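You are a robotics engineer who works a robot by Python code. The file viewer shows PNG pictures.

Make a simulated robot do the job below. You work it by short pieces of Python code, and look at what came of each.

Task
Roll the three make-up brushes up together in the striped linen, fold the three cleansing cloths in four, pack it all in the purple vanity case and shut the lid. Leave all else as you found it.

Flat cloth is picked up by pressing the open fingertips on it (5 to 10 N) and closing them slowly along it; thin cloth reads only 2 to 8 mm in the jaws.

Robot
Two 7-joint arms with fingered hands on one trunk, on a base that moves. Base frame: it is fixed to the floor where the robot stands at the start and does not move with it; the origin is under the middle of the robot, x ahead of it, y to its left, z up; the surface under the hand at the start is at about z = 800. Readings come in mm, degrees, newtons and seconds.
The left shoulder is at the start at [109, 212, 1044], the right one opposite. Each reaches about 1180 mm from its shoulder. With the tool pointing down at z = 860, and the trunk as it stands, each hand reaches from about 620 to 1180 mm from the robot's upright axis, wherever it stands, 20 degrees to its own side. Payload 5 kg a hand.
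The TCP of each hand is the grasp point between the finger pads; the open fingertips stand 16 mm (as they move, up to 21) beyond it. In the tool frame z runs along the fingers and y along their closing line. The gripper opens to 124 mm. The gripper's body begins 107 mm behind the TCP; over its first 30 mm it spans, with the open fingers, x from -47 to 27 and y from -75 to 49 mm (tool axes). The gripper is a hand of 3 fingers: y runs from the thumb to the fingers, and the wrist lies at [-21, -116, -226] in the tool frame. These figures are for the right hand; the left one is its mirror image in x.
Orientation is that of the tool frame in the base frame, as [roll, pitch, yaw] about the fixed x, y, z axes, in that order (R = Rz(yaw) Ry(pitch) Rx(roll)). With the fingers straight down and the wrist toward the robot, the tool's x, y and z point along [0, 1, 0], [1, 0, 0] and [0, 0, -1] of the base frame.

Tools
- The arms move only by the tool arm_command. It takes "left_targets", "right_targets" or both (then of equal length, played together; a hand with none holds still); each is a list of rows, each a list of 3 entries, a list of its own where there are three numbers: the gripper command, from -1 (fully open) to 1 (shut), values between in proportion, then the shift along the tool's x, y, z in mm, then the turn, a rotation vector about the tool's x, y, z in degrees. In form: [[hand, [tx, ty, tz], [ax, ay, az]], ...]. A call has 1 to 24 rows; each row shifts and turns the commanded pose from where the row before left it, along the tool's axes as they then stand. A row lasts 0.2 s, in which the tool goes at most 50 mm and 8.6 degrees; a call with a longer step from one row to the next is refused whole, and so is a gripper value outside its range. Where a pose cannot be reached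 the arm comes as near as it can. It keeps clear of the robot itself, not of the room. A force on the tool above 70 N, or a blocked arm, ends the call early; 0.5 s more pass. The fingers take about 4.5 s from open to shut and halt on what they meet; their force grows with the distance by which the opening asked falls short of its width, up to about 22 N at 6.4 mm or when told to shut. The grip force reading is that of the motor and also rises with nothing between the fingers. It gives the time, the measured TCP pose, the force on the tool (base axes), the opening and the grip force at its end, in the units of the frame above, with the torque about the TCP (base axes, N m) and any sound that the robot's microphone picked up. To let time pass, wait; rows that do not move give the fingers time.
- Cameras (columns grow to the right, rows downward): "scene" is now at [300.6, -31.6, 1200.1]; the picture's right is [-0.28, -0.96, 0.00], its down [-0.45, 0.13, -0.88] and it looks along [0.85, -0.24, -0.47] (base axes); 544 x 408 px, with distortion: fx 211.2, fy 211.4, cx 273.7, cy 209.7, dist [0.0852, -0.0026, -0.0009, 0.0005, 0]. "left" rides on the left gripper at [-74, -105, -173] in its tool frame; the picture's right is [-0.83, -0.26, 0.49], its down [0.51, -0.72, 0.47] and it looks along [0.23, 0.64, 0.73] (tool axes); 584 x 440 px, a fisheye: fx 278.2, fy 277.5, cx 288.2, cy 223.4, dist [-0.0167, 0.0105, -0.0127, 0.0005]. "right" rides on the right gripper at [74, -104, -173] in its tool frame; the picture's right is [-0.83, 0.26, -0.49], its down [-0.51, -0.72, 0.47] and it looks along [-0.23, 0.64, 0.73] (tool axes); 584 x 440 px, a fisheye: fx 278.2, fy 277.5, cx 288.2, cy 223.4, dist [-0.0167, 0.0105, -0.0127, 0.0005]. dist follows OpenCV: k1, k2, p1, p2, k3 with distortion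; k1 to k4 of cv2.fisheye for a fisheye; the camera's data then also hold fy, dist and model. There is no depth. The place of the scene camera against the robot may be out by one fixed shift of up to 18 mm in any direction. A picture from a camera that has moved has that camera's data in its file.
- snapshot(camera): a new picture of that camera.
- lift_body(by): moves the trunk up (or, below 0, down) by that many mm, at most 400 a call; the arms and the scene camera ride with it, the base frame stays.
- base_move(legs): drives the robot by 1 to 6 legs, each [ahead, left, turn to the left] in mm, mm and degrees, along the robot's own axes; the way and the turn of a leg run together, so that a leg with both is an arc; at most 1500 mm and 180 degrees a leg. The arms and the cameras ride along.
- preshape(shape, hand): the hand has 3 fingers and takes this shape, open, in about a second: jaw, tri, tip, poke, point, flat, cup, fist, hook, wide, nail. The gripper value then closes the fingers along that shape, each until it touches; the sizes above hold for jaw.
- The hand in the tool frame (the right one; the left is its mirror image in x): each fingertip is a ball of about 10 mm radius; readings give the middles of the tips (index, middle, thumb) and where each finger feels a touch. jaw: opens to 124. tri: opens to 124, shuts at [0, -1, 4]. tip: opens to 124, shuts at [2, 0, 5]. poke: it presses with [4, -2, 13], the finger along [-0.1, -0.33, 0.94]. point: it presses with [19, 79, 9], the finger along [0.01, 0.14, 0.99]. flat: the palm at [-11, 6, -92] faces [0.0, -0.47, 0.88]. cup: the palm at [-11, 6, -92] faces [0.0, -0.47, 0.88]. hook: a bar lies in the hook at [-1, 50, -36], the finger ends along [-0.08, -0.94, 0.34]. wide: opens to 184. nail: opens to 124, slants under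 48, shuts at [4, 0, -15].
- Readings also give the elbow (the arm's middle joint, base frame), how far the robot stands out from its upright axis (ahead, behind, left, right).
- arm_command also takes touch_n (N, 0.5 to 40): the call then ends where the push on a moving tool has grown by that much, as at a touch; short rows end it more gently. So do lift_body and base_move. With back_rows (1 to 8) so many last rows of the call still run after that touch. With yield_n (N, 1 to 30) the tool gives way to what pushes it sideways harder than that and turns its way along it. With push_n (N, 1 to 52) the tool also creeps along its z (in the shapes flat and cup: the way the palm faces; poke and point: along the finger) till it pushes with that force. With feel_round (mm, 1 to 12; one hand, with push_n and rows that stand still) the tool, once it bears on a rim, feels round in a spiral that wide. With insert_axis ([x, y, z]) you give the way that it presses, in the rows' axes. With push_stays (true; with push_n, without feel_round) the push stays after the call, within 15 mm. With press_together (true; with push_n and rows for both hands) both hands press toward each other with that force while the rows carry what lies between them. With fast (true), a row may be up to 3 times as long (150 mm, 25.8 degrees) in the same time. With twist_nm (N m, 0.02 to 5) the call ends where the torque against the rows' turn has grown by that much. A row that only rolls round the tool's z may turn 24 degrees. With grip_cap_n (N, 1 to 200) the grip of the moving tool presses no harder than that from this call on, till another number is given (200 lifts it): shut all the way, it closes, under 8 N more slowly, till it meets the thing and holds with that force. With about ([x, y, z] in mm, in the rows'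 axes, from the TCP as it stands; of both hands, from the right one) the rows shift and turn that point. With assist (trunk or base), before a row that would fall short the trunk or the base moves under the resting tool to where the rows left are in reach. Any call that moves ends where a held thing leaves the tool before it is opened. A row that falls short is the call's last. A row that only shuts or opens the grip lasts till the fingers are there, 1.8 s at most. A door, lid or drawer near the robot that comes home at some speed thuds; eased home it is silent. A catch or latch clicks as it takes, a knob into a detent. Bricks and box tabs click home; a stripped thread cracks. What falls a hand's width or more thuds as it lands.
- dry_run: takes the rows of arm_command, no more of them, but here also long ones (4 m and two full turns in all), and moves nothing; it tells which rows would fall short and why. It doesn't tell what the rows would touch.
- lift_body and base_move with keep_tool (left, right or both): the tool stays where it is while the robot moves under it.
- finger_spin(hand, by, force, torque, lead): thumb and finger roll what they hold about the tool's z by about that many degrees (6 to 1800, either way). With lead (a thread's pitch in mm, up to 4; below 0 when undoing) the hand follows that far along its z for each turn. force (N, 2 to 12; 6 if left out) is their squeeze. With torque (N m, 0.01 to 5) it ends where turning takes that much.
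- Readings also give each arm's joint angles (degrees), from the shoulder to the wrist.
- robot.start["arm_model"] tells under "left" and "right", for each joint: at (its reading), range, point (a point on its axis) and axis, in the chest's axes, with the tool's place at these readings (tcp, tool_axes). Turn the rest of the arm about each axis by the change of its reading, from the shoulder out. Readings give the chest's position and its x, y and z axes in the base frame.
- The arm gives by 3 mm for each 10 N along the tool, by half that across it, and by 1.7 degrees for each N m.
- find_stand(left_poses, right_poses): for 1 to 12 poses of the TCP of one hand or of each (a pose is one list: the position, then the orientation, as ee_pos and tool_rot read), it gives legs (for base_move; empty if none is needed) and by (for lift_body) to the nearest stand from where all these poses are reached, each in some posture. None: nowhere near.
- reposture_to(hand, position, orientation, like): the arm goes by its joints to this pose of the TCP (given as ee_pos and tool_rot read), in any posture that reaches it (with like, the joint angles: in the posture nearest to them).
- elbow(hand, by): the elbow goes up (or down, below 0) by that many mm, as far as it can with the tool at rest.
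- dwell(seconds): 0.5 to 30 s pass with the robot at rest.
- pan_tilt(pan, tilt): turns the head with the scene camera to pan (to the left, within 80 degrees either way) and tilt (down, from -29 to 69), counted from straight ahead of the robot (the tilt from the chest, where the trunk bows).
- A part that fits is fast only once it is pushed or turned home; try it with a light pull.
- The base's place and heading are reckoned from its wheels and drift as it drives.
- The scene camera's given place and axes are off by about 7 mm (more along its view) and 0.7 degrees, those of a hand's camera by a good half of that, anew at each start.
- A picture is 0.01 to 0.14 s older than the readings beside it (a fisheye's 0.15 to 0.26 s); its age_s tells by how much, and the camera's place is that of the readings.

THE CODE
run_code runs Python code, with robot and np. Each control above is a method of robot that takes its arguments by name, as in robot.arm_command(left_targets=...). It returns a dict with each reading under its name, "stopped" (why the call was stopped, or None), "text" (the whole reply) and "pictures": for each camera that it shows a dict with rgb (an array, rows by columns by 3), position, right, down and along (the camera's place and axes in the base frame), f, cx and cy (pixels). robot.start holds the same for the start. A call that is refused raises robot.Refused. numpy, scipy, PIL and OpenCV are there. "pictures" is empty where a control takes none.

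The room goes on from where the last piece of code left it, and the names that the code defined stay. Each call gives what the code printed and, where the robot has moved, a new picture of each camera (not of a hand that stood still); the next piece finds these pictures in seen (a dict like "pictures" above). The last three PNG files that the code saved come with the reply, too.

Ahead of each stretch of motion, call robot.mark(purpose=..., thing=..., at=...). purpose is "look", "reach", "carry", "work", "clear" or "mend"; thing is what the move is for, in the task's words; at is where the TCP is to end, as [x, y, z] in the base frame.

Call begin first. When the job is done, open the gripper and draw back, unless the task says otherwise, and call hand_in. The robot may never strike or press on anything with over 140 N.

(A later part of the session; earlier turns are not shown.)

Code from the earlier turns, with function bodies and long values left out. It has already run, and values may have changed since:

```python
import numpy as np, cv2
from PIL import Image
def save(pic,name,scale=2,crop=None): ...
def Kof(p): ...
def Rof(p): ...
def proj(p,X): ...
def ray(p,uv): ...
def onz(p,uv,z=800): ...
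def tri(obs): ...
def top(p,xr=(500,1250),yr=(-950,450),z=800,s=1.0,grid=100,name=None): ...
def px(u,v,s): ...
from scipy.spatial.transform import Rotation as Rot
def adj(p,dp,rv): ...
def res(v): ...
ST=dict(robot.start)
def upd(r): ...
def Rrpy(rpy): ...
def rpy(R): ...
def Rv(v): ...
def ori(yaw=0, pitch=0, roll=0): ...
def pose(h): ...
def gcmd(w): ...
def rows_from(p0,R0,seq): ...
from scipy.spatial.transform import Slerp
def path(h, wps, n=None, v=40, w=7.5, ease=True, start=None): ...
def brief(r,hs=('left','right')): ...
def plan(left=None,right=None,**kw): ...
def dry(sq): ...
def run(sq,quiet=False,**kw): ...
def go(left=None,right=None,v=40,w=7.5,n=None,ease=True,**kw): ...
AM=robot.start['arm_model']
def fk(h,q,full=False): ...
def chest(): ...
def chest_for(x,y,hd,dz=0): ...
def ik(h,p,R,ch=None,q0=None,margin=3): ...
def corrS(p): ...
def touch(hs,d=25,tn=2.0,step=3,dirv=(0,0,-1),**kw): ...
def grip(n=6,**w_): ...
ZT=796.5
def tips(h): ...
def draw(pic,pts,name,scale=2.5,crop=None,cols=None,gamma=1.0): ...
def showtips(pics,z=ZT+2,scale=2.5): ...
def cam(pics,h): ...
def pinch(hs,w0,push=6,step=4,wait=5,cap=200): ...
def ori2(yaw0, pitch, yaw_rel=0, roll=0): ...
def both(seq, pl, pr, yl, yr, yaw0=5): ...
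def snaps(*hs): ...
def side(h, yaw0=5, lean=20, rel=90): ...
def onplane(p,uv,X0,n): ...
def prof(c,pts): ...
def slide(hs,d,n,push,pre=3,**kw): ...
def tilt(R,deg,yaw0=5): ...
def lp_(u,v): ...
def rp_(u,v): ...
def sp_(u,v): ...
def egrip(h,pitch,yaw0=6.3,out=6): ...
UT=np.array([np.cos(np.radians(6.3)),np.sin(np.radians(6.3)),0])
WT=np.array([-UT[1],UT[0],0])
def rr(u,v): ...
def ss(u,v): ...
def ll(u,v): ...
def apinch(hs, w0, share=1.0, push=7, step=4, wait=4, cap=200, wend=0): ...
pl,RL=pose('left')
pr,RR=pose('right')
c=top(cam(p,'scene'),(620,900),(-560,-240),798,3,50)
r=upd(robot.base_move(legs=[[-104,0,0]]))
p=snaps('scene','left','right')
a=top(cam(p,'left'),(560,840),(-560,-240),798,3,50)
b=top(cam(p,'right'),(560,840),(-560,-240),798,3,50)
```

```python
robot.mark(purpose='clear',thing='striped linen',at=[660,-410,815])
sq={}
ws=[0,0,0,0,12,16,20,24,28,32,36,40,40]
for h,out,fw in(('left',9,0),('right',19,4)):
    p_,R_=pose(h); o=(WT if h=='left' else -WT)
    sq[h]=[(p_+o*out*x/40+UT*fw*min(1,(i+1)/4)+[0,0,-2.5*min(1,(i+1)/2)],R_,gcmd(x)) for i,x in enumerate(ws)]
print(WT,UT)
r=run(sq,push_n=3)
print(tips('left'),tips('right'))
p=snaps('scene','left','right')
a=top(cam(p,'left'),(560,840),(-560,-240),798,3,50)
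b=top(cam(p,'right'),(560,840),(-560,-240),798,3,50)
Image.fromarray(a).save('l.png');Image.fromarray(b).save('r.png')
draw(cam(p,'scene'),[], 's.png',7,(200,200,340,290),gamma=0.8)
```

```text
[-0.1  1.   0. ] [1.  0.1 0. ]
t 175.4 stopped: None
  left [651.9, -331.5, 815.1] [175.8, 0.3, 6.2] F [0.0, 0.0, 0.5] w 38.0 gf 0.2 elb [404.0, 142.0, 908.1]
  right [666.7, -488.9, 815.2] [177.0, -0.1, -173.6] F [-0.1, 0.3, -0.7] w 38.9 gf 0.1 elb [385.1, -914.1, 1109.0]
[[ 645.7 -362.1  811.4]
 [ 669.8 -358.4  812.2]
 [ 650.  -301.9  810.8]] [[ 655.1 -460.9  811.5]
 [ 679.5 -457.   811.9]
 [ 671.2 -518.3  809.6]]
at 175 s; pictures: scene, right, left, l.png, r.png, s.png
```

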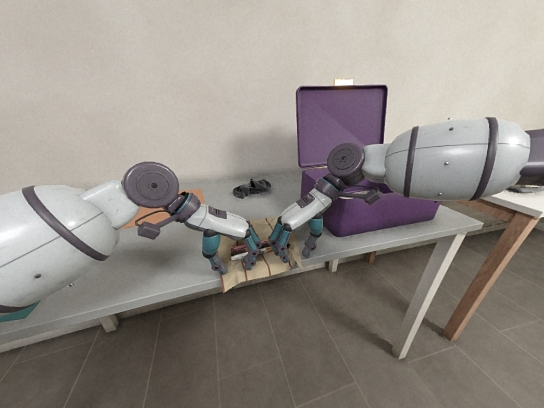

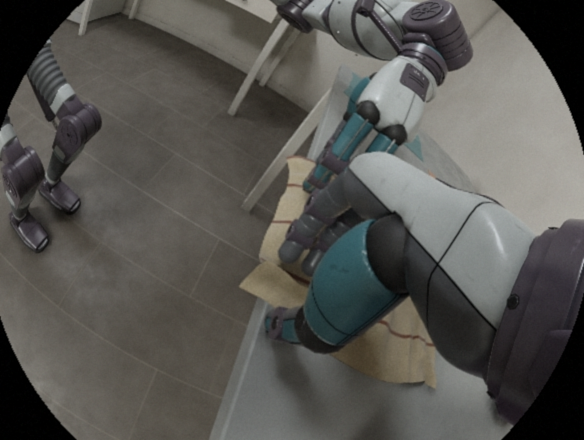

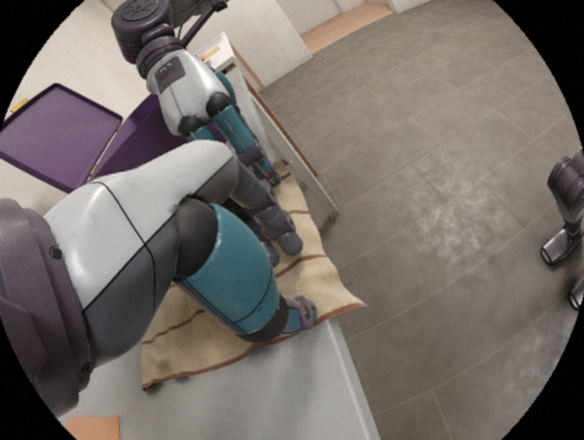

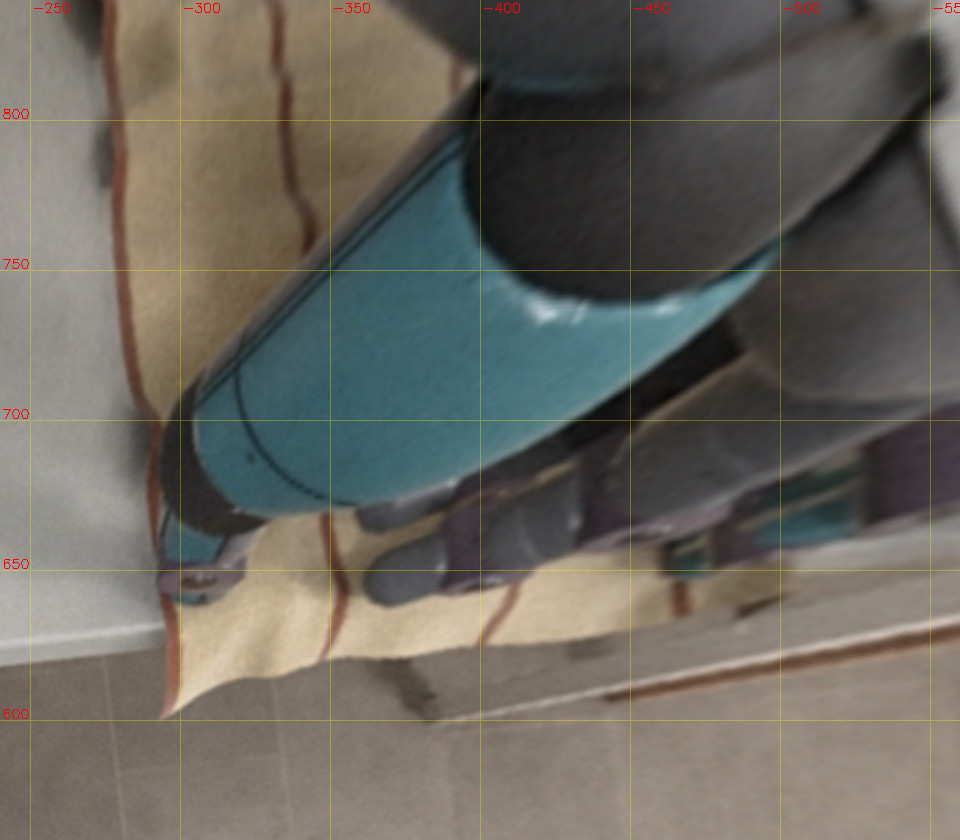

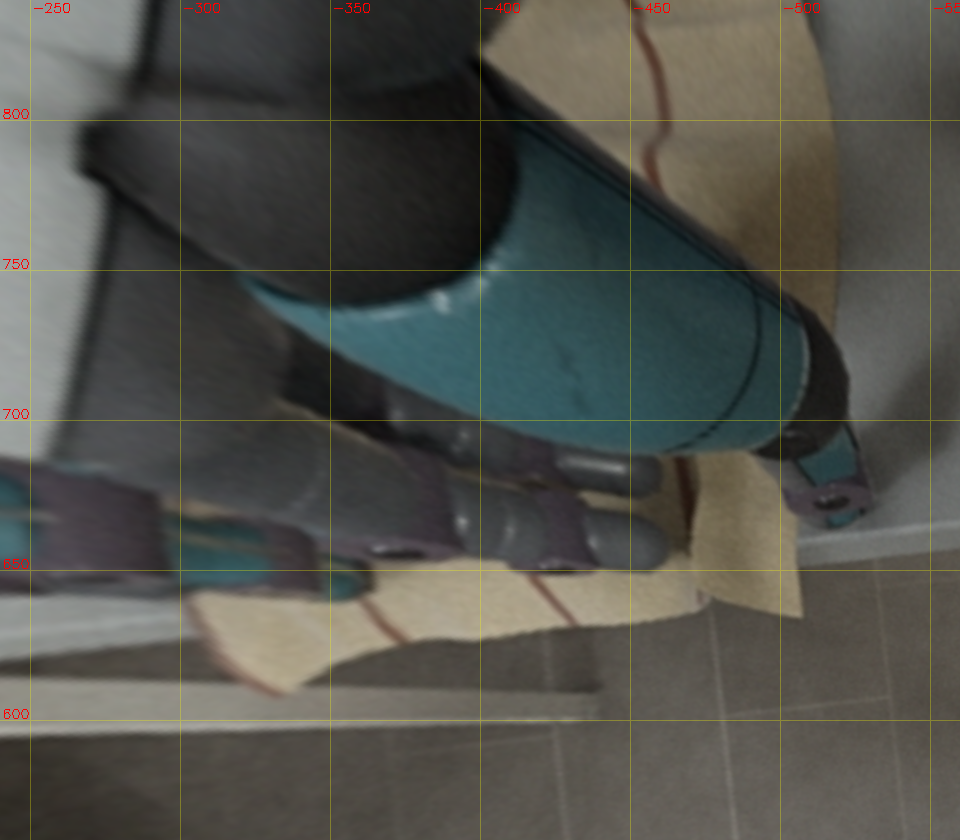

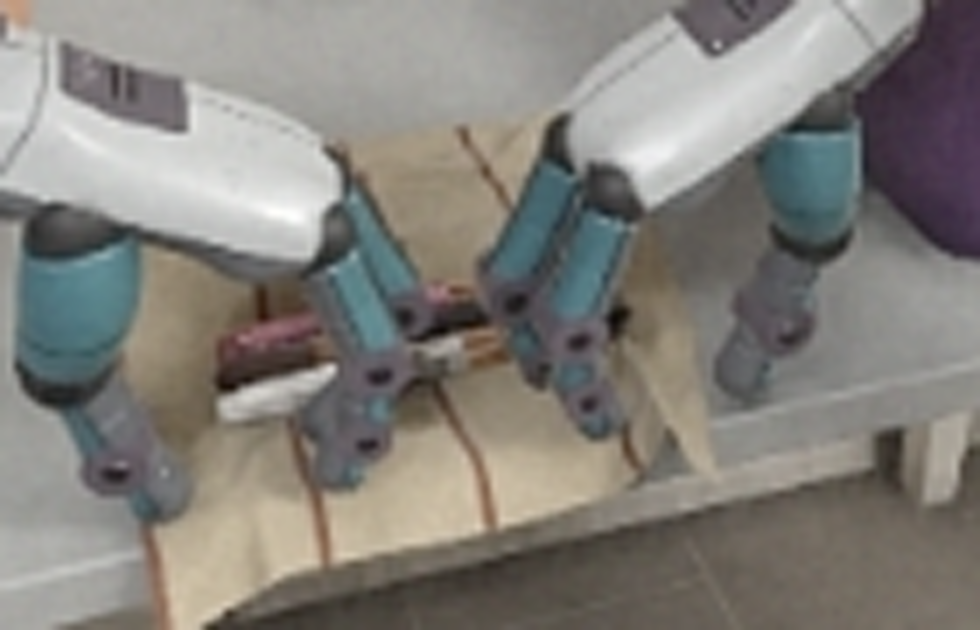

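```python
draw(cam(p,'right'),[], 'r.png',5,(200,140,380,360),gamma=0.7)
draw(cam(p,'left'),[], 'l.png',5,(230,140,410,360),gamma=0.8)
draw(cam(p,'scene'),[], 's.png',8,(200,210,330,310),gamma=0.8)
```

```text
at 175 s; pictures: r.png, l.png, s.png
```

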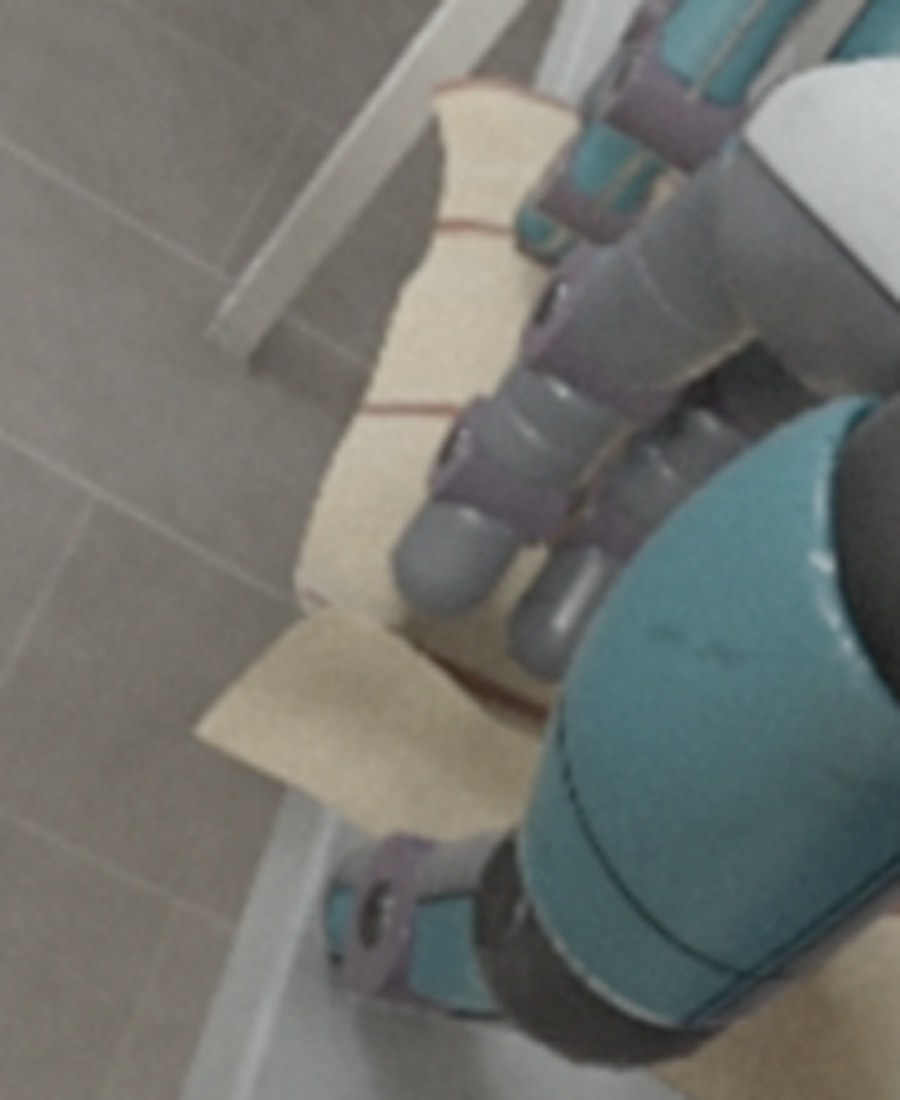

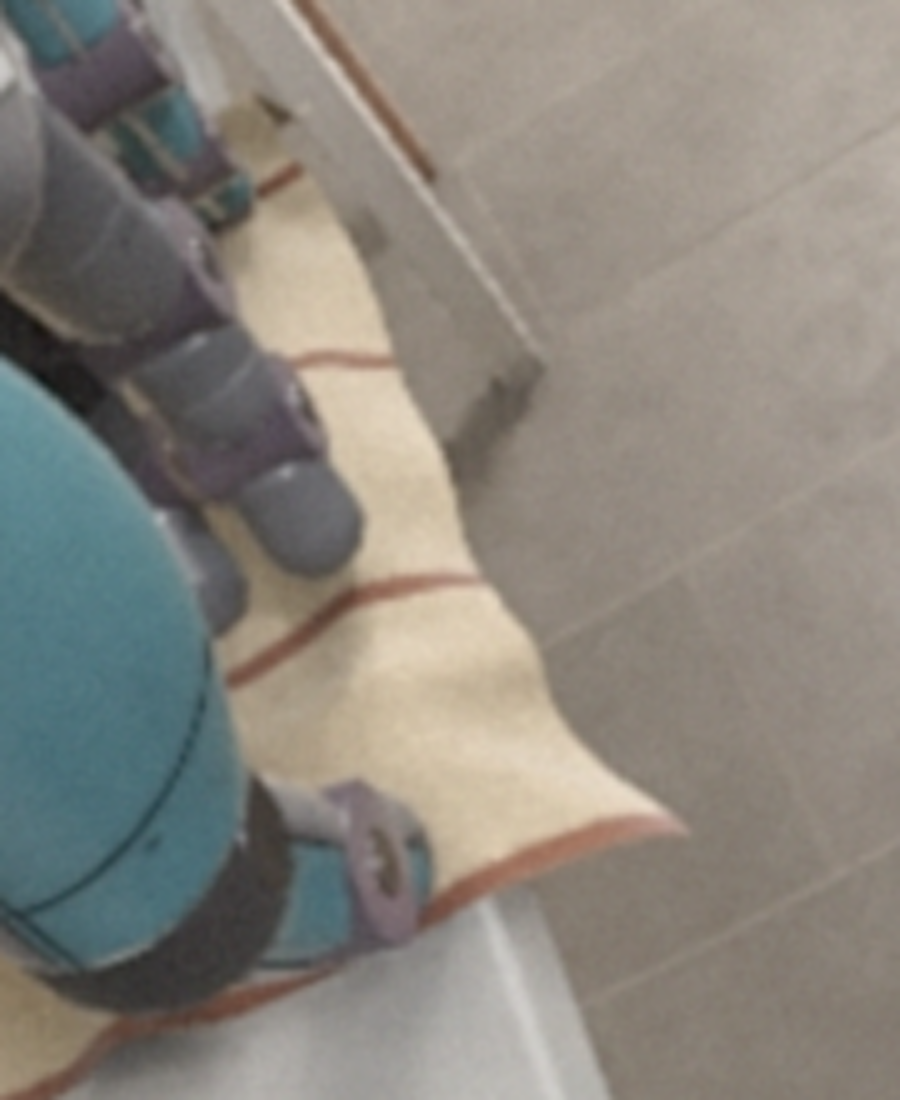

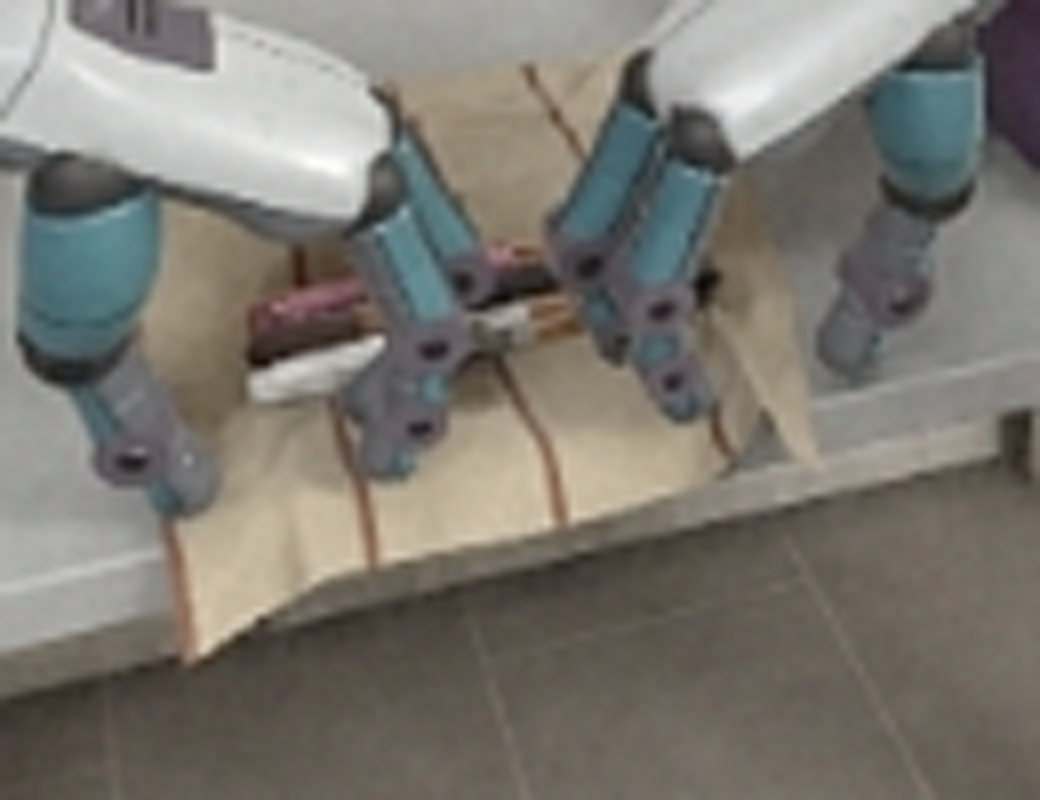

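```python
cr,cs,cl=cam(p,'right'),cam(p,'scene'),cam(p,'left')
def rr(u,v): return (200+u/5-.5,140+v/5-.5)
def ll(u,v): return (230+u/5-.5,140+v/5-.5)
def ss(u,v): return (200+u/8-.5,210+v/8-.5)
P={'cornerL':[(cr,rr(434,92)),(cl,ll(688,832)),(cs,ss(188,662))],
's2':[(cr,rr(437,227)),(cl,ll(482,582)),(cs,ss(374,567))],
's3':[(cr,rr(358,408)),(cl,ll(395,364)),(cs,ss(563,526))],
's4':[(cr,rr(302,592)),(cl,ll(302,168)),(cs,ss(732,462))],
'apex':[(cr,rr(325,610)),(cl,ll(257,95)),(cs,ss(765,412))],
'cornerR':[(cr,rr(195,732)),(cl,ll(292,122)),(cs,ss(820,472))]}
for k,o in P.items():
    print(k,tri(o),'| LR',tri(o[:2])[0],'| RS',tri([o[0],o[2]])[0],'| LS',tri(o[1:])[0])
print('edge L',onz(cl,ll(490,910),ZT),onz(cl,ll(555,1095),ZT),'edge R',onz(cr,rr(330,830),ZT),onz(cr,rr(240,1095),ZT))
print('edge S',onz(cs,ss(0,590),ZT),onz(cs,ss(1040,355),ZT))
```

```text
cornerL (array([ 607.5, -303.7,  778.2]), [1.1, 4.4, 3.8]) | LR [ 606.4 -301.8  775.6] | RS [ 609.1 -306.1  779.9] | LS [ 605.6 -303.   781.6]
s2 (array([ 626.7, -358.5,  784.7]), [0.6, 3.3, 2.9]) | LR [ 625.9 -356.8  783.1] | RS [ 627.4 -360.4  786.8] | LS [ 626.1 -358.4  785. ]
s3 (array([ 632.8, -417.6,  782.8]), [0.3, 3.3, 3.1]) | LR [ 632.  -416.2  780.9] | RS [ 633.3 -419.3  785.4] | LS [ 632.5 -417.5  783. ]
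s4 (array([ 637.8, -472.9,  795.9]), [1.1, 2.7, 2.0]) | LR [ 637.4 -471.8  794.7] | RS [ 638.3 -473.8  797.9] | LS [ 637.4 -473.3  795.6]
apex (array([ 639.4, -484.3,  812.1]), [1.1, 3.4, 2.5]) | LR [ 638.7 -483.6  810.5] | RS [ 640.5 -485.   813.8] | LS [ 638.1 -483.4  813. ]
cornerR (array([ 637.4, -501.9,  787.7]), [1.6, 1.7, 1.7]) | LR [ 637.2 -500.7  786.8] | RS [ 635.7 -502.7  790.5] | LS [ 639.7 -503.9  785.6]
edge L [[ 631.7 -293.3  796.5]] [[ 628.2 -263.3  796.5]] edge R [[ 660.6 -507.9  796.5]] [[ 665.3 -553.3  796.5]]
edge S [[ 632.4 -254.6  796.5]] [[ 669.3 -591.1  796.5]]
at 175 s; pictures: none, as the robot has not moved
```

```python
def edge_x(y,h): return (632+(-293-y)*0.112) if h=='left' else (660.6+(-508-y)*0.108)
def tcp_for_thumb(T,R,w): return np.array(T,float)-R@np.array([0,-(w/2+10),3.])
RE={h:egrip(h,55,out=8) for h in('left','right')}
YG={'left':-316,'right':-488}
pre={h:tcp_for_thumb([edge_x(YG[h],h)-55,YG[h]-5,764 if h=='left' else 770],RE[h],60) for h in RE}
print(pre)
wp={}
for h in RE:
    p_,R_=pose(h); s=1 if h=='left' else -1
    Rm=Slerp([0,1],Rot.from_matrix([R_,RE[h]]))
    wp[h]=[(p_+[-2,s*2,28],R_,gcmd(40)),(np.array([p_[0]-35,YG[h]+s*14,862]),Rm(0.45).as_matrix(),gcmd(60)),(pre[h]+[-8,s*4,28],Rm(0.88).as_matrix()),(pre[h],RE[h])]
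sq=plan(wp['left'],wp['right'],v=40,w=7.5)
print(len(sq['left']))
for bx in(-50.6,-90):
  ch=chest_for(bx,-352.9+(bx+50.6)*0.087,5.0)
  for h in RE:
    q=None
    for i,(a,B,g) in enumerate(sq[h]):
        q,e,ea,pts=ik(h,a,B,ch,q)
        if i%5==4 or i==len(sq[h])-1: print(bx,h,i,np.round(q),round(e,1),round(ea,1),np.round(pts[3]))
print(dry(sq))
print(AM['left']['range'],AM['right']['range'])
```

```text
{'left': array([ 599.9, -318.3,  798.5]), 'right': array([ 623.9, -491.2,  804.5])}
16
-50.6 left 4 [100.  45. -57. 122.  71. -56.   1.] 0.0 0.0 [337. 209. 892.]
-50.6 left 9 [ 77.  42. -47. 140.  17. -61.  38.] 0.0 0.0 [262. 186. 765.]
-50.6 left 14 [ 90.  38. -86. 138. -36. -89.  85.] 0.0 0.0 [329. 157. 799.]
-50.6 left 15 [ 89.  36. -86. 136. -39. -91.  86.] 0.0 0.0 [329. 147. 787.]
-50.6 right 4 [-32. 108.  67. 118. 122. -34. -44.] 0.0 0.0 [ 285. -982. 1092.]
-50.6 right 9 [-56.  96.  82. 136.  16. -19.  61.] 0.0 0.0 [  202. -1016.  1033.]
-50.6 right 14 [-63. 107.  67. 141. -41. -65. 114.] 4.3 1.2 [ 279. -985.  996.]
-50.6 right 15 [-63. 110.  65. 141. -41. -71. 115.] 0.9 0.3 [ 296. -976.  992.]
-90 left 4 [101.  42. -57. 116.  74. -56.  -3.] 0.0 0.0 [311. 194. 893.]
-90 left 9 [ 78.  40. -46. 134.  19. -58.  35.] 0.0 0.0 [235. 174. 766.]
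-90 left 14 [ 55.  22. -46. 133. -37. -63.  55.] 0.0 0.0 [137.  35. 618.]
-90 left 15 [ 53.  21. -46. 132. -42. -62.  57.] 0.0 0.0 [127.  21. 610.]
-90 right 4 [-33. 112.  68. 112. 126. -34. -48.] 0.0 0.0 [ 274. -969. 1097.]
-90 right 9 [-62. 100.  90. 131.  23. -18.  55.] 0.0 0.0 [  191. -1010.  1022.]
-90 right 14 [-63. 110.  70. 137. -36. -63. 113.] 0.0 0.0 [ 257. -979.  995.]
-90 right 15 [-63. 112.  68. 137. -38. -68. 115.] 0.0 0.0 [ 272. -970.  990.]
every row is in reach
left fingertips at the last pose, as now bent (base frame): [[620.0, -326.0, 819.0], [621.0, -302.0, 818.0], [585.0, -319.0, 771.0]]
right fingertips at the last pose, as now bent (base frame): [[643.0, -480.0, 826.0], [649.0, -503.0, 825.0], [610.0, -493.0, 778.0]]
{'stopped': None, 'text': 'every row is in reach\nleft fingertips at the last pose, as now bent (base frame): [[620.0, -326.0, 819.0], [621.0, -302.0, 818.0], [585.0, -319.0, 771.0]]\nright fingertips at the last pose, as now bent (base frame): [[643.0, -480.0, 826.0], [649.0, -503.0, 825.0], [610.0, -493.0, 778.0]]', 'every row is in reach': '', 'left fingertips at the last pose, as now bent (base frame)': [[620.0, -326.0, 819.0], [621.0, -302.0, 818.0], [585.0, -319.0, 771.0]], 'right fingertips at the last pose, as now bent (base frame)': [[643.0, -480.0, 826.0], [649.0, -503.0, 825.0], [610.0, -493.0, 778.0]], 'pictures': {}}
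[[-66.0, 170.0], [-23.0, 147.0], [-147.0, 147.0], [2.0, 144.0], [-164.0, 164.0], [-115.0, 115.0], [-172.0, 172.0]] [[-66.0, 170.0], [-23.0, 147.0], [-147.0, 147.0], [2.0, 144.0], [-164.0, 164.0], [-115.0, 115.0], [-172.0, 172.0]]
at 175 s; pictures: scene
```

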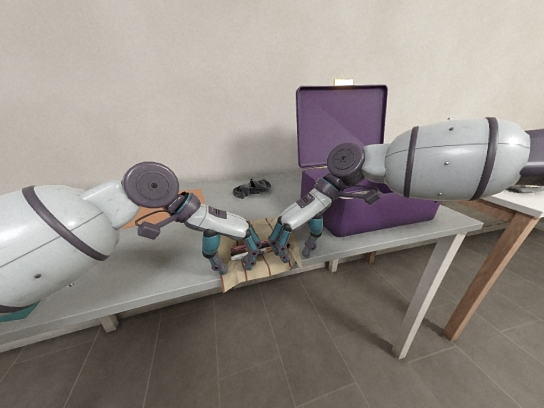

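```python
robot.mark(purpose='reach',thing='striped linen',at=[612,-405,801])
r=run(sq)
print(tips('left'),tips('right'))
print(ST['left_joint angles'],ST['right_joint angles'])
p=snaps('scene','left','right')
save(p['left'],'l.png',2);save(p['right'],'r.png',2)
draw(cam(p,'scene'),[], 's.png',6,(180,190,350,330),gamma=0.8)
```

```text
t 179.4 stopped: None
  left [600.0, -318.1, 797.6] [124.6, 4.6, 89.8] F [-0.2, 0.5, -0.7] w 58.2 gf 0.2 elb [171.0, 60.1, 628.0]
  right [623.9, -490.8, 805.1] [124.6, -4.6, 103.1] F [0.6, 0.6, -0.9] w 57.9 gf 0.1 elb [303.1, -973.1, 1004.2]
[[ 626.2 -324.6  828.1]
 [ 626.1 -300.3  826.6]
 [ 579.  -320.7  762.7]] [[ 648.2 -479.6  835. ]
 [ 654.4 -501.9  833.1]
 [ 603.2 -491.4  768.7]]
[55.3, 25.4, -53.5, 135.9, -45.2, -68.4, 62.3] [-59.2, 110.2, 60.2, 141.1, -40.9, -71.9, 116.5]
at 179 s; pictures: scene, right, left, l.png, r.png, s.png
```

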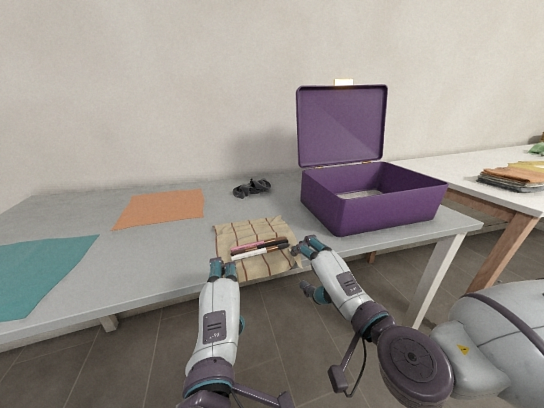

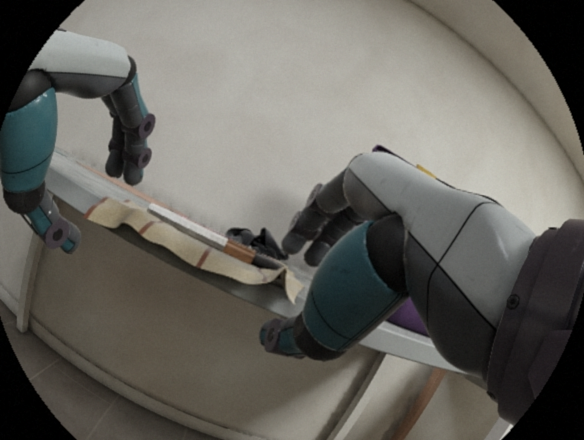

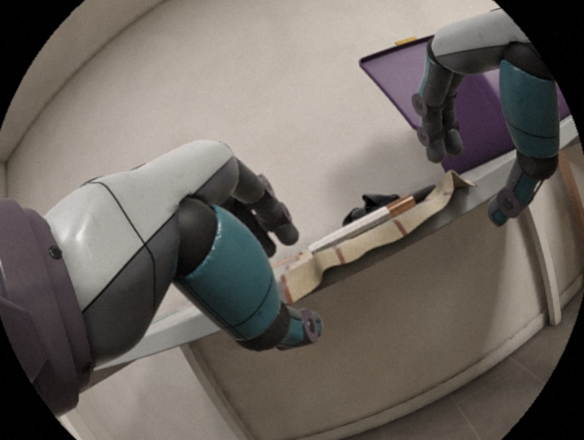

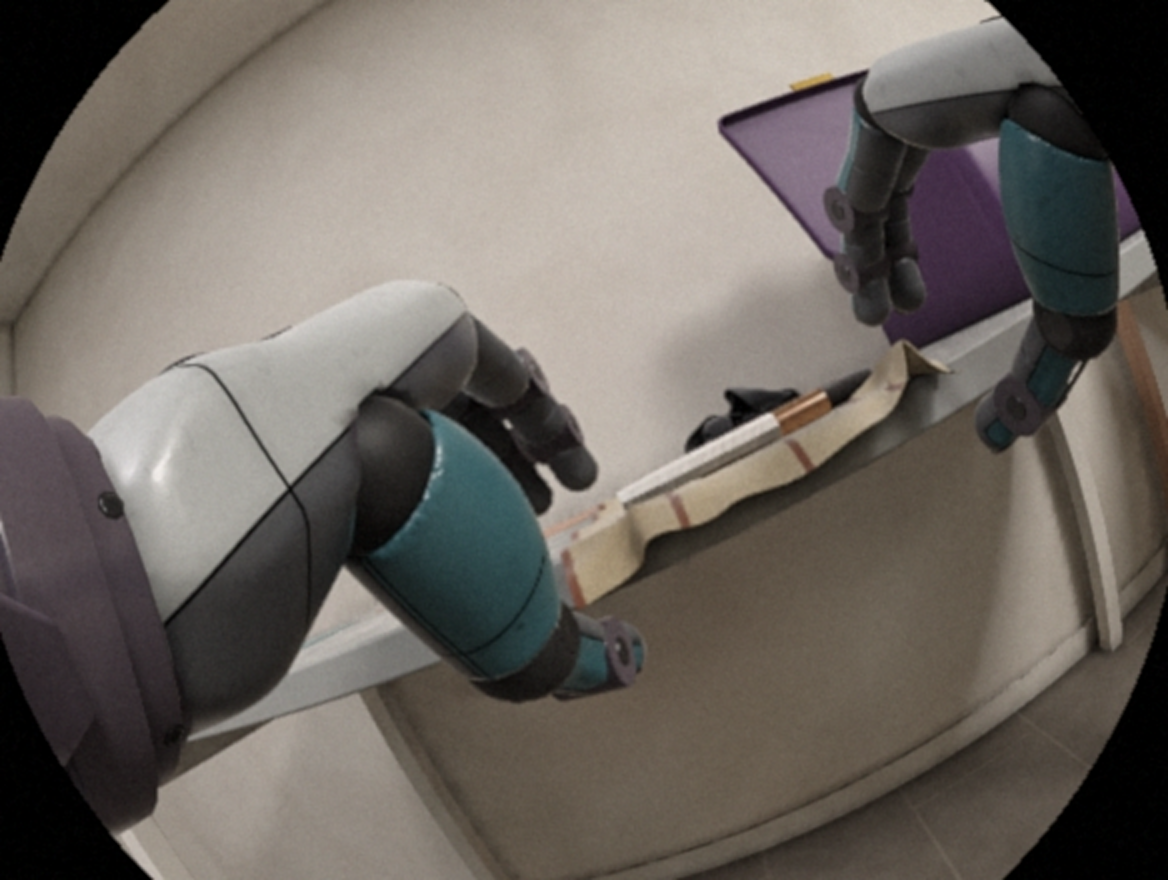

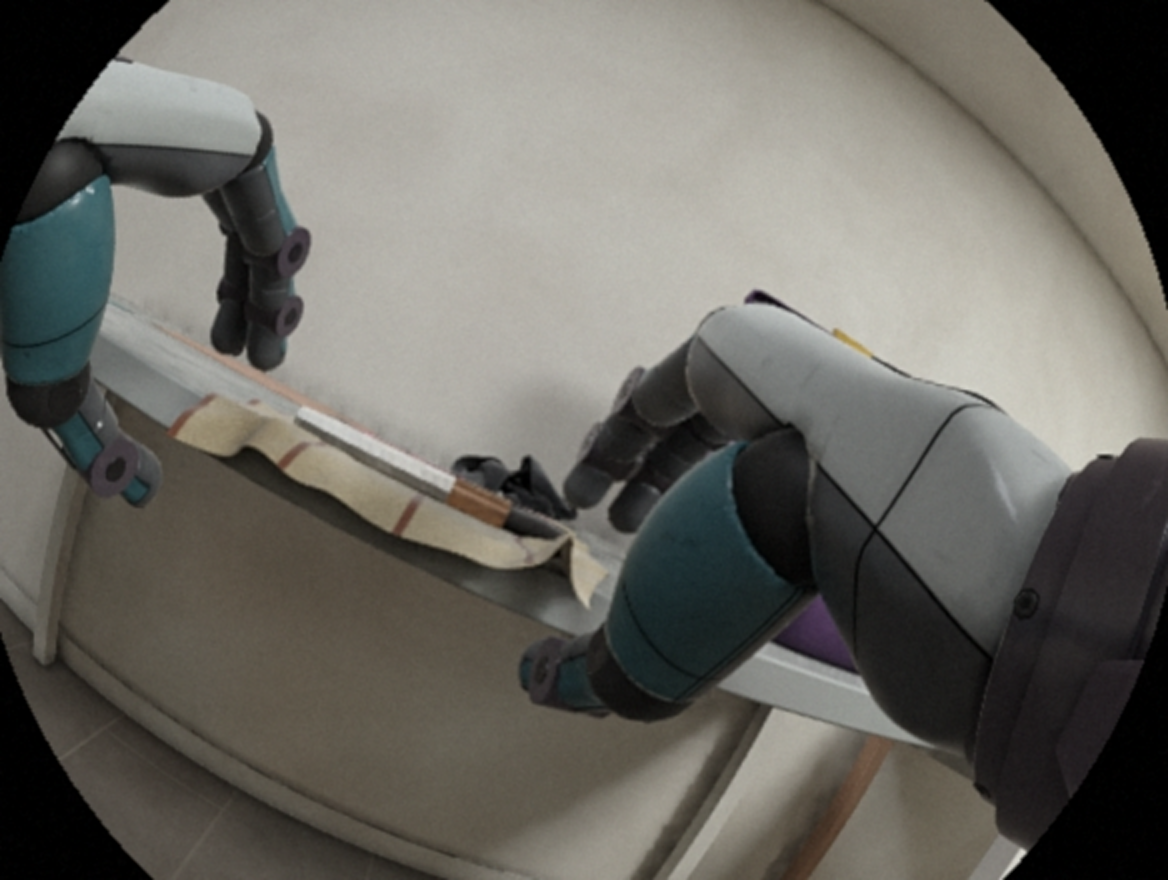

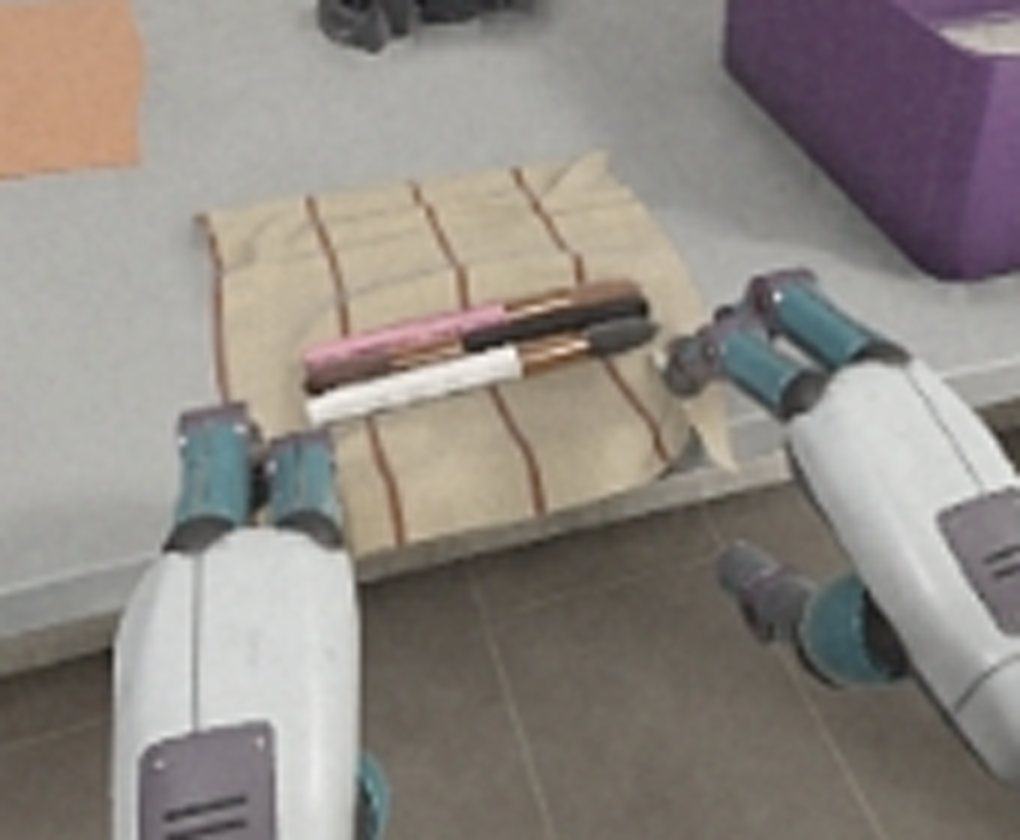

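```python
cr,cs,cl=cam(p,'right'),cam(p,'scene'),cam(p,'left')
def h2(u,v): return (u/2-.5,v/2-.5)
def ss(u,v): return (180+u/6-.5,190+v/6-.5)
P={'cornerL':[(cr,h2(170,434)),(cl,h2(582,605))],
's2':[(cr,h2(282,467)),(cl,h2(688,529)),(cs,ss(402,545))],
's3':[(cr,h2(396,533)),(cl,h2(810,470)),(cs,ss(541,514))],
'apex':[(cr,h2(568,533)),(cl,h2(903,342))],
'cornerR':[(cr,h2(588,608)),(cl,h2(953,371)),(cs,ss(736,472))],
'whiteL':[(cr,h2(298,415)),(cl,h2(620,497)),(cs,ss(310,413))],
'ferr':[(cr,h2(453,488)),(cl,h2(778,425)),(cs,ss(518,360))],
'ferr2':[(cr,h2(507,514)),(cl,h2(828,400)),(cs,ss(588,343))],
'thumbR':[(cr,h2(540,672)),(cl,h2(998,428)),(cs,ss(742,567))],
'thumbL':[(cr,h2(138,480)),(cl,h2(618,650))]}
for k,o in P.items(): print(k,tri(o),'| LR',tri(o[:2])[0])
for k,uv in dict(whiteL=(310,413),whiteR=(655,328),blackL=(305,387),blackR=(648,305),pinkL=(305,360),pinkR=(640,290)).items(): print(k,onz(cs,ss(*uv),807))
top(cs,(580,960),(-580,-220),798,2.5,50,'t.png');
```

```text
cornerL (array([ 602.2, -314.4,  777. ]), [0.2, 0.2]) | LR [ 602.2 -314.4  777. ]
s2 (array([ 628.2, -360.6,  785.2]), [1.4, 1.0, 0.9]) | LR [ 621.8 -362.3  785.9]
s3 (array([ 634.3, -418. ,  783.9]), [2.2, 1.0, 1.4]) | LR [ 625.5 -417.9  784.8]
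apex (array([ 624.5, -478.8,  814.3]), [0.0, 0.0]) | LR [ 624.5 -478.8  814.3]
cornerR (array([ 636.6, -501.4,  790.8]), [2.3, 1.9, 1.9]) | LR [ 632.8 -499.3  791.1]
whiteL (array([ 689.6, -327.1,  805.7]), [3.5, 2.4, 1.2]) | LR [ 675.3 -331.8  806. ]
ferr (array([ 707.4, -420.6,  805.4]), [2.4, 1.7, 1.2]) | LR [ 692.2 -420.7  805.7]
ferr2 (array([ 712.9, -453.7,  805.3]), [3.5, 1.9, 2.1]) | LR [ 692.8 -451.3  805.7]
thumbR (array([ 607.1, -494.7,  766.1]), [4.7, 1.2, 3.6]) | LR [ 591.6 -488.3  769.5]
thumbL (array([ 574. , -329.3,  762.5]), [0.3, 0.3]) | LR [ 574.  -329.3  762.5]
whiteL [[ 689.8 -327.5  807. ]]
whiteR [[ 717.8 -488.7  807. ]]
blackL [[ 707.4 -325.6  807. ]]
blackR [[ 735.8 -489.9  807. ]]
pinkL [[ 726.1 -325.9  807. ]]
pinkR [[ 748.4 -489.1  807. ]]
at 179 s; pictures: t.png
```

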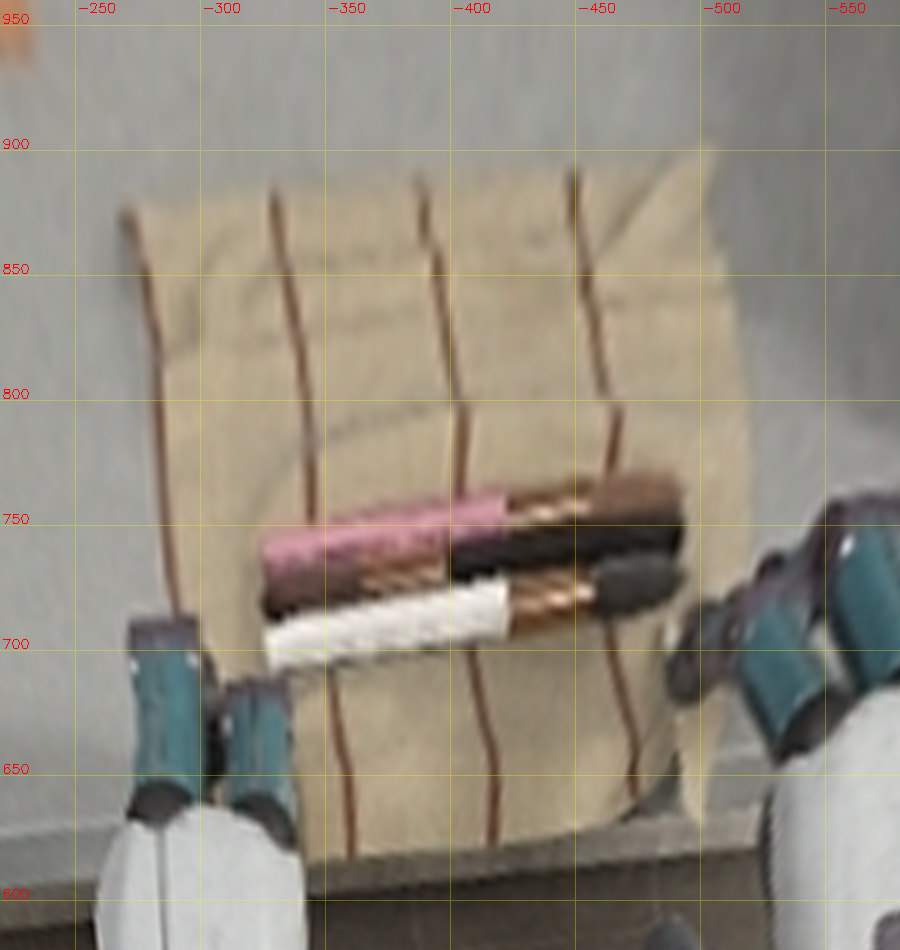

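```python
TG={'left':np.array([edge_x(-318,'left')-13,-318,0]),'right':np.array([edge_x(-487,'right')-13,-487,0])}
z0={'left':763,'right':768}
r=go(left=[(tcp_for_thumb(TG['left']+[0,0,763],RE['left'],60),RE['left'])],right=[(tcp_for_thumb(TG['right']+[0,0,768],RE['right'],60),RE['right'])],n=6,touch_n=4)
print(tips('left'),tips('right'))
p=snaps('scene','left','right')
draw(cam(p,'left'),[], 'l.png',3.5,(230,100,584,380),gamma=0.8)
draw(cam(p,'right'),[], 'r.png',3.5,(0,120,354,400),gamma=0.7)
```

```text
t 181.6 stopped: None
  left [641.8, -316.4, 797.3] [124.7, 4.6, 89.7] F [-0.2, 0.4, -0.4] w 58.2 gf 0.0 elb [196.0, 57.0, 634.9]
  right [665.7, -485.0, 802.2] [124.8, -4.5, 102.7] F [0.6, 0.5, -0.5] w 57.9 gf 0.1 elb [348.1, -947.9, 1039.9]
[[ 668.  -322.9  827.8]
 [ 668.  -298.7  826.3]
 [ 620.8 -319.   762.5]] [[ 690.2 -473.9  832. ]
 [ 696.2 -496.2  830.2]
 [ 644.9 -485.5  765.8]]
at 182 s; pictures: scene, right, left, l.png, r.png
```

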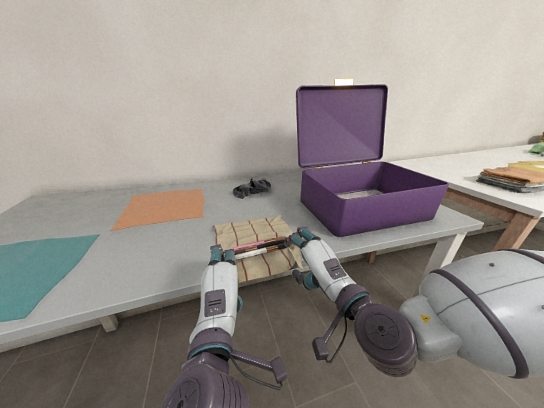

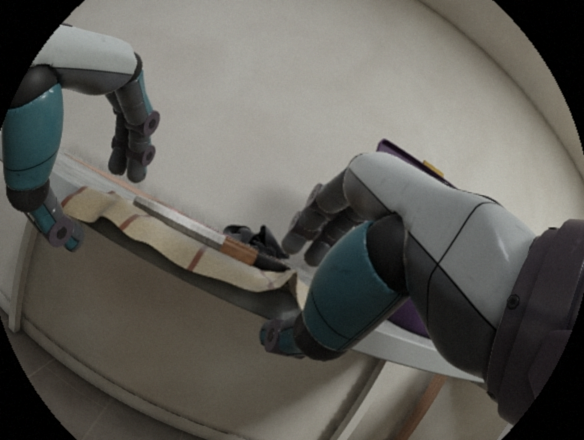

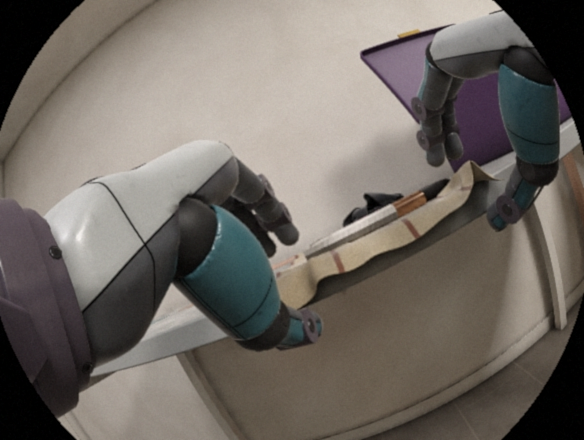

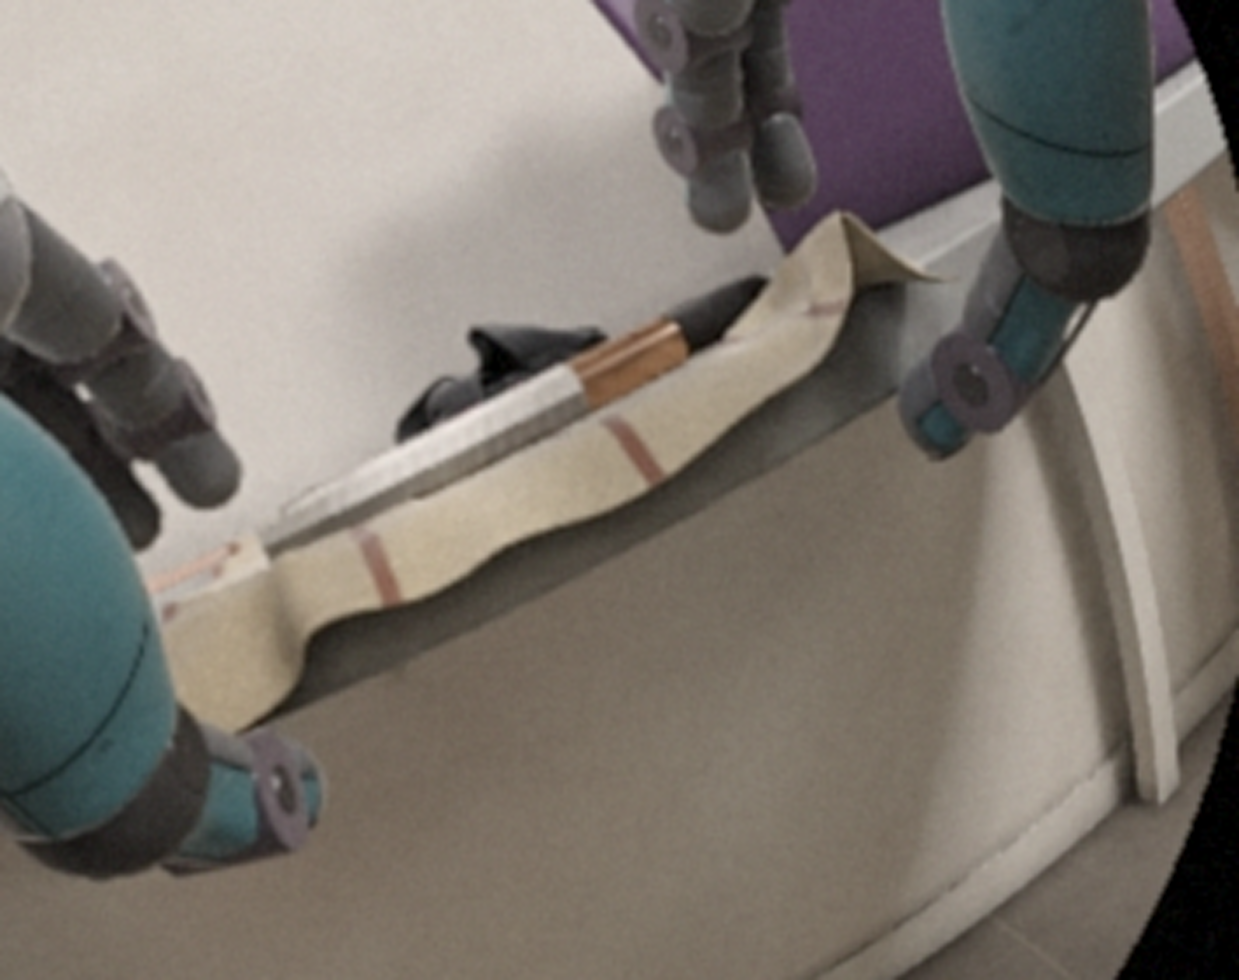

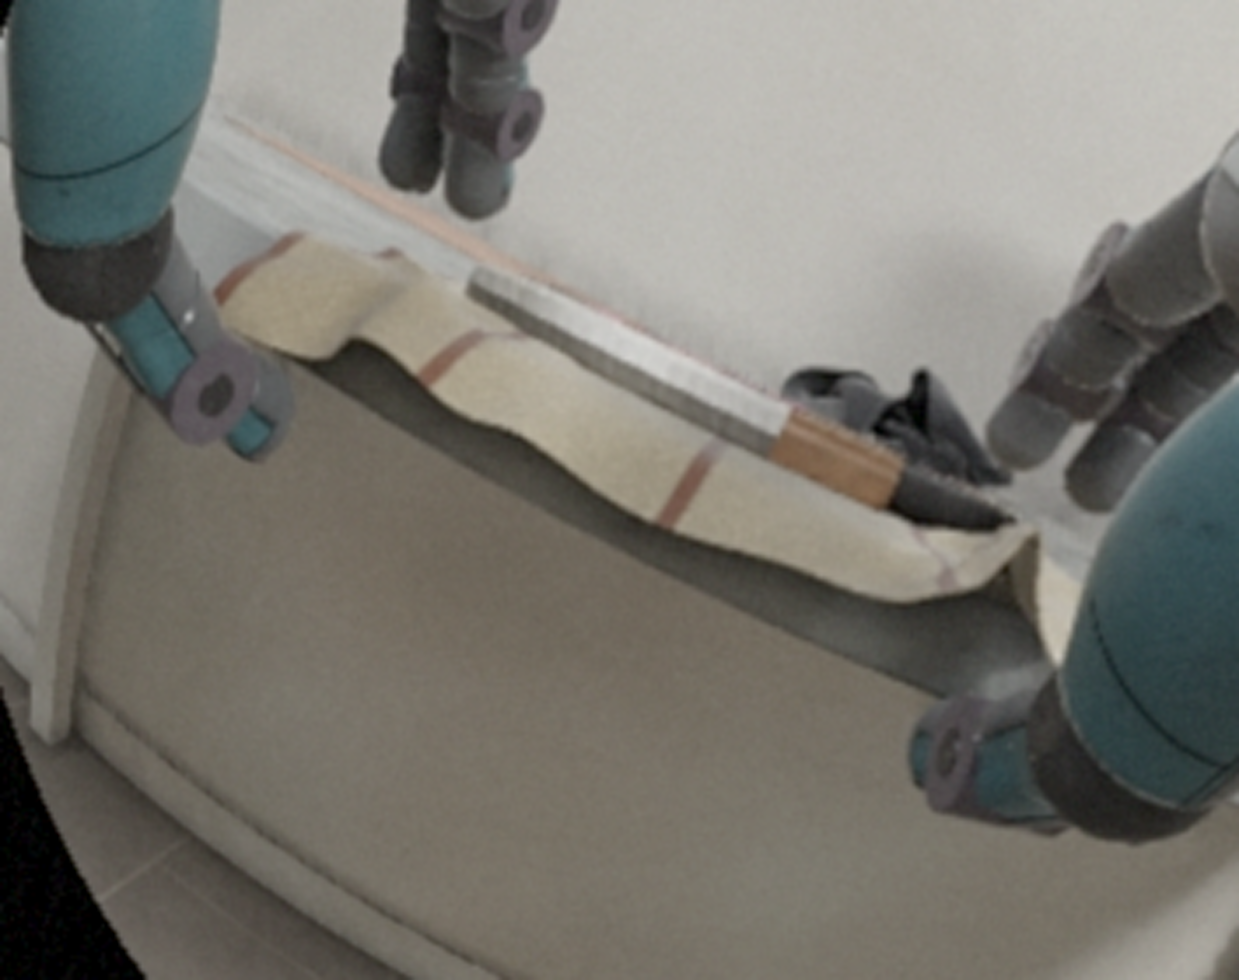

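```python
sq={}
ws=[55,50,45,40,35,30,28]
for h in RE:
    zs=np.linspace(z0[h],799,len(ws)+1)[1:]
    sq[h]=[(tcp_for_thumb(TG[h]+[1,0,z],RE[h],w+2),RE[h],gcmd(w)) for w,z in zip(ws,zs)]
r=run(sq)
print(tips('left'),tips('right'))
p=snaps('scene','left','right')
draw(cam(p,'left'),[], 'l.png',3.5,(230,100,584,380),gamma=0.8)
draw(cam(p,'right'),[], 'r.png',3.5,(0,120,354,400),gamma=0.7)
draw(cam(p,'scene'),[], 's.png',6,(180,190,350,330),gamma=0.8)
```

```text
t 183.5 stopped: None
  left [634.5, -315.2, 821.6] [124.7, 4.6, 89.7] F [-0.1, 0.5, -0.7] w 28.2 gf 0.0 elb [204.1, 53.1, 637.0]
  right [658.2, -485.7, 820.8] [124.7, -4.5, 102.6] F [0.5, 0.4, -0.5] w 30.3 gf 1.0 elb [338.1, -954.0, 1047.2]
[[ 651.6 -321.4  837.4]
 [ 652.3 -299.1  837.8]
 [ 624.6 -316.2  802.1]] [[ 674.4 -476.2  837.9]
 [ 678.9 -498.7  835.4]
 [ 645.9 -487.   798.6]]
at 184 s; pictures: scene, right, left, l.png, r.png, s.png
```

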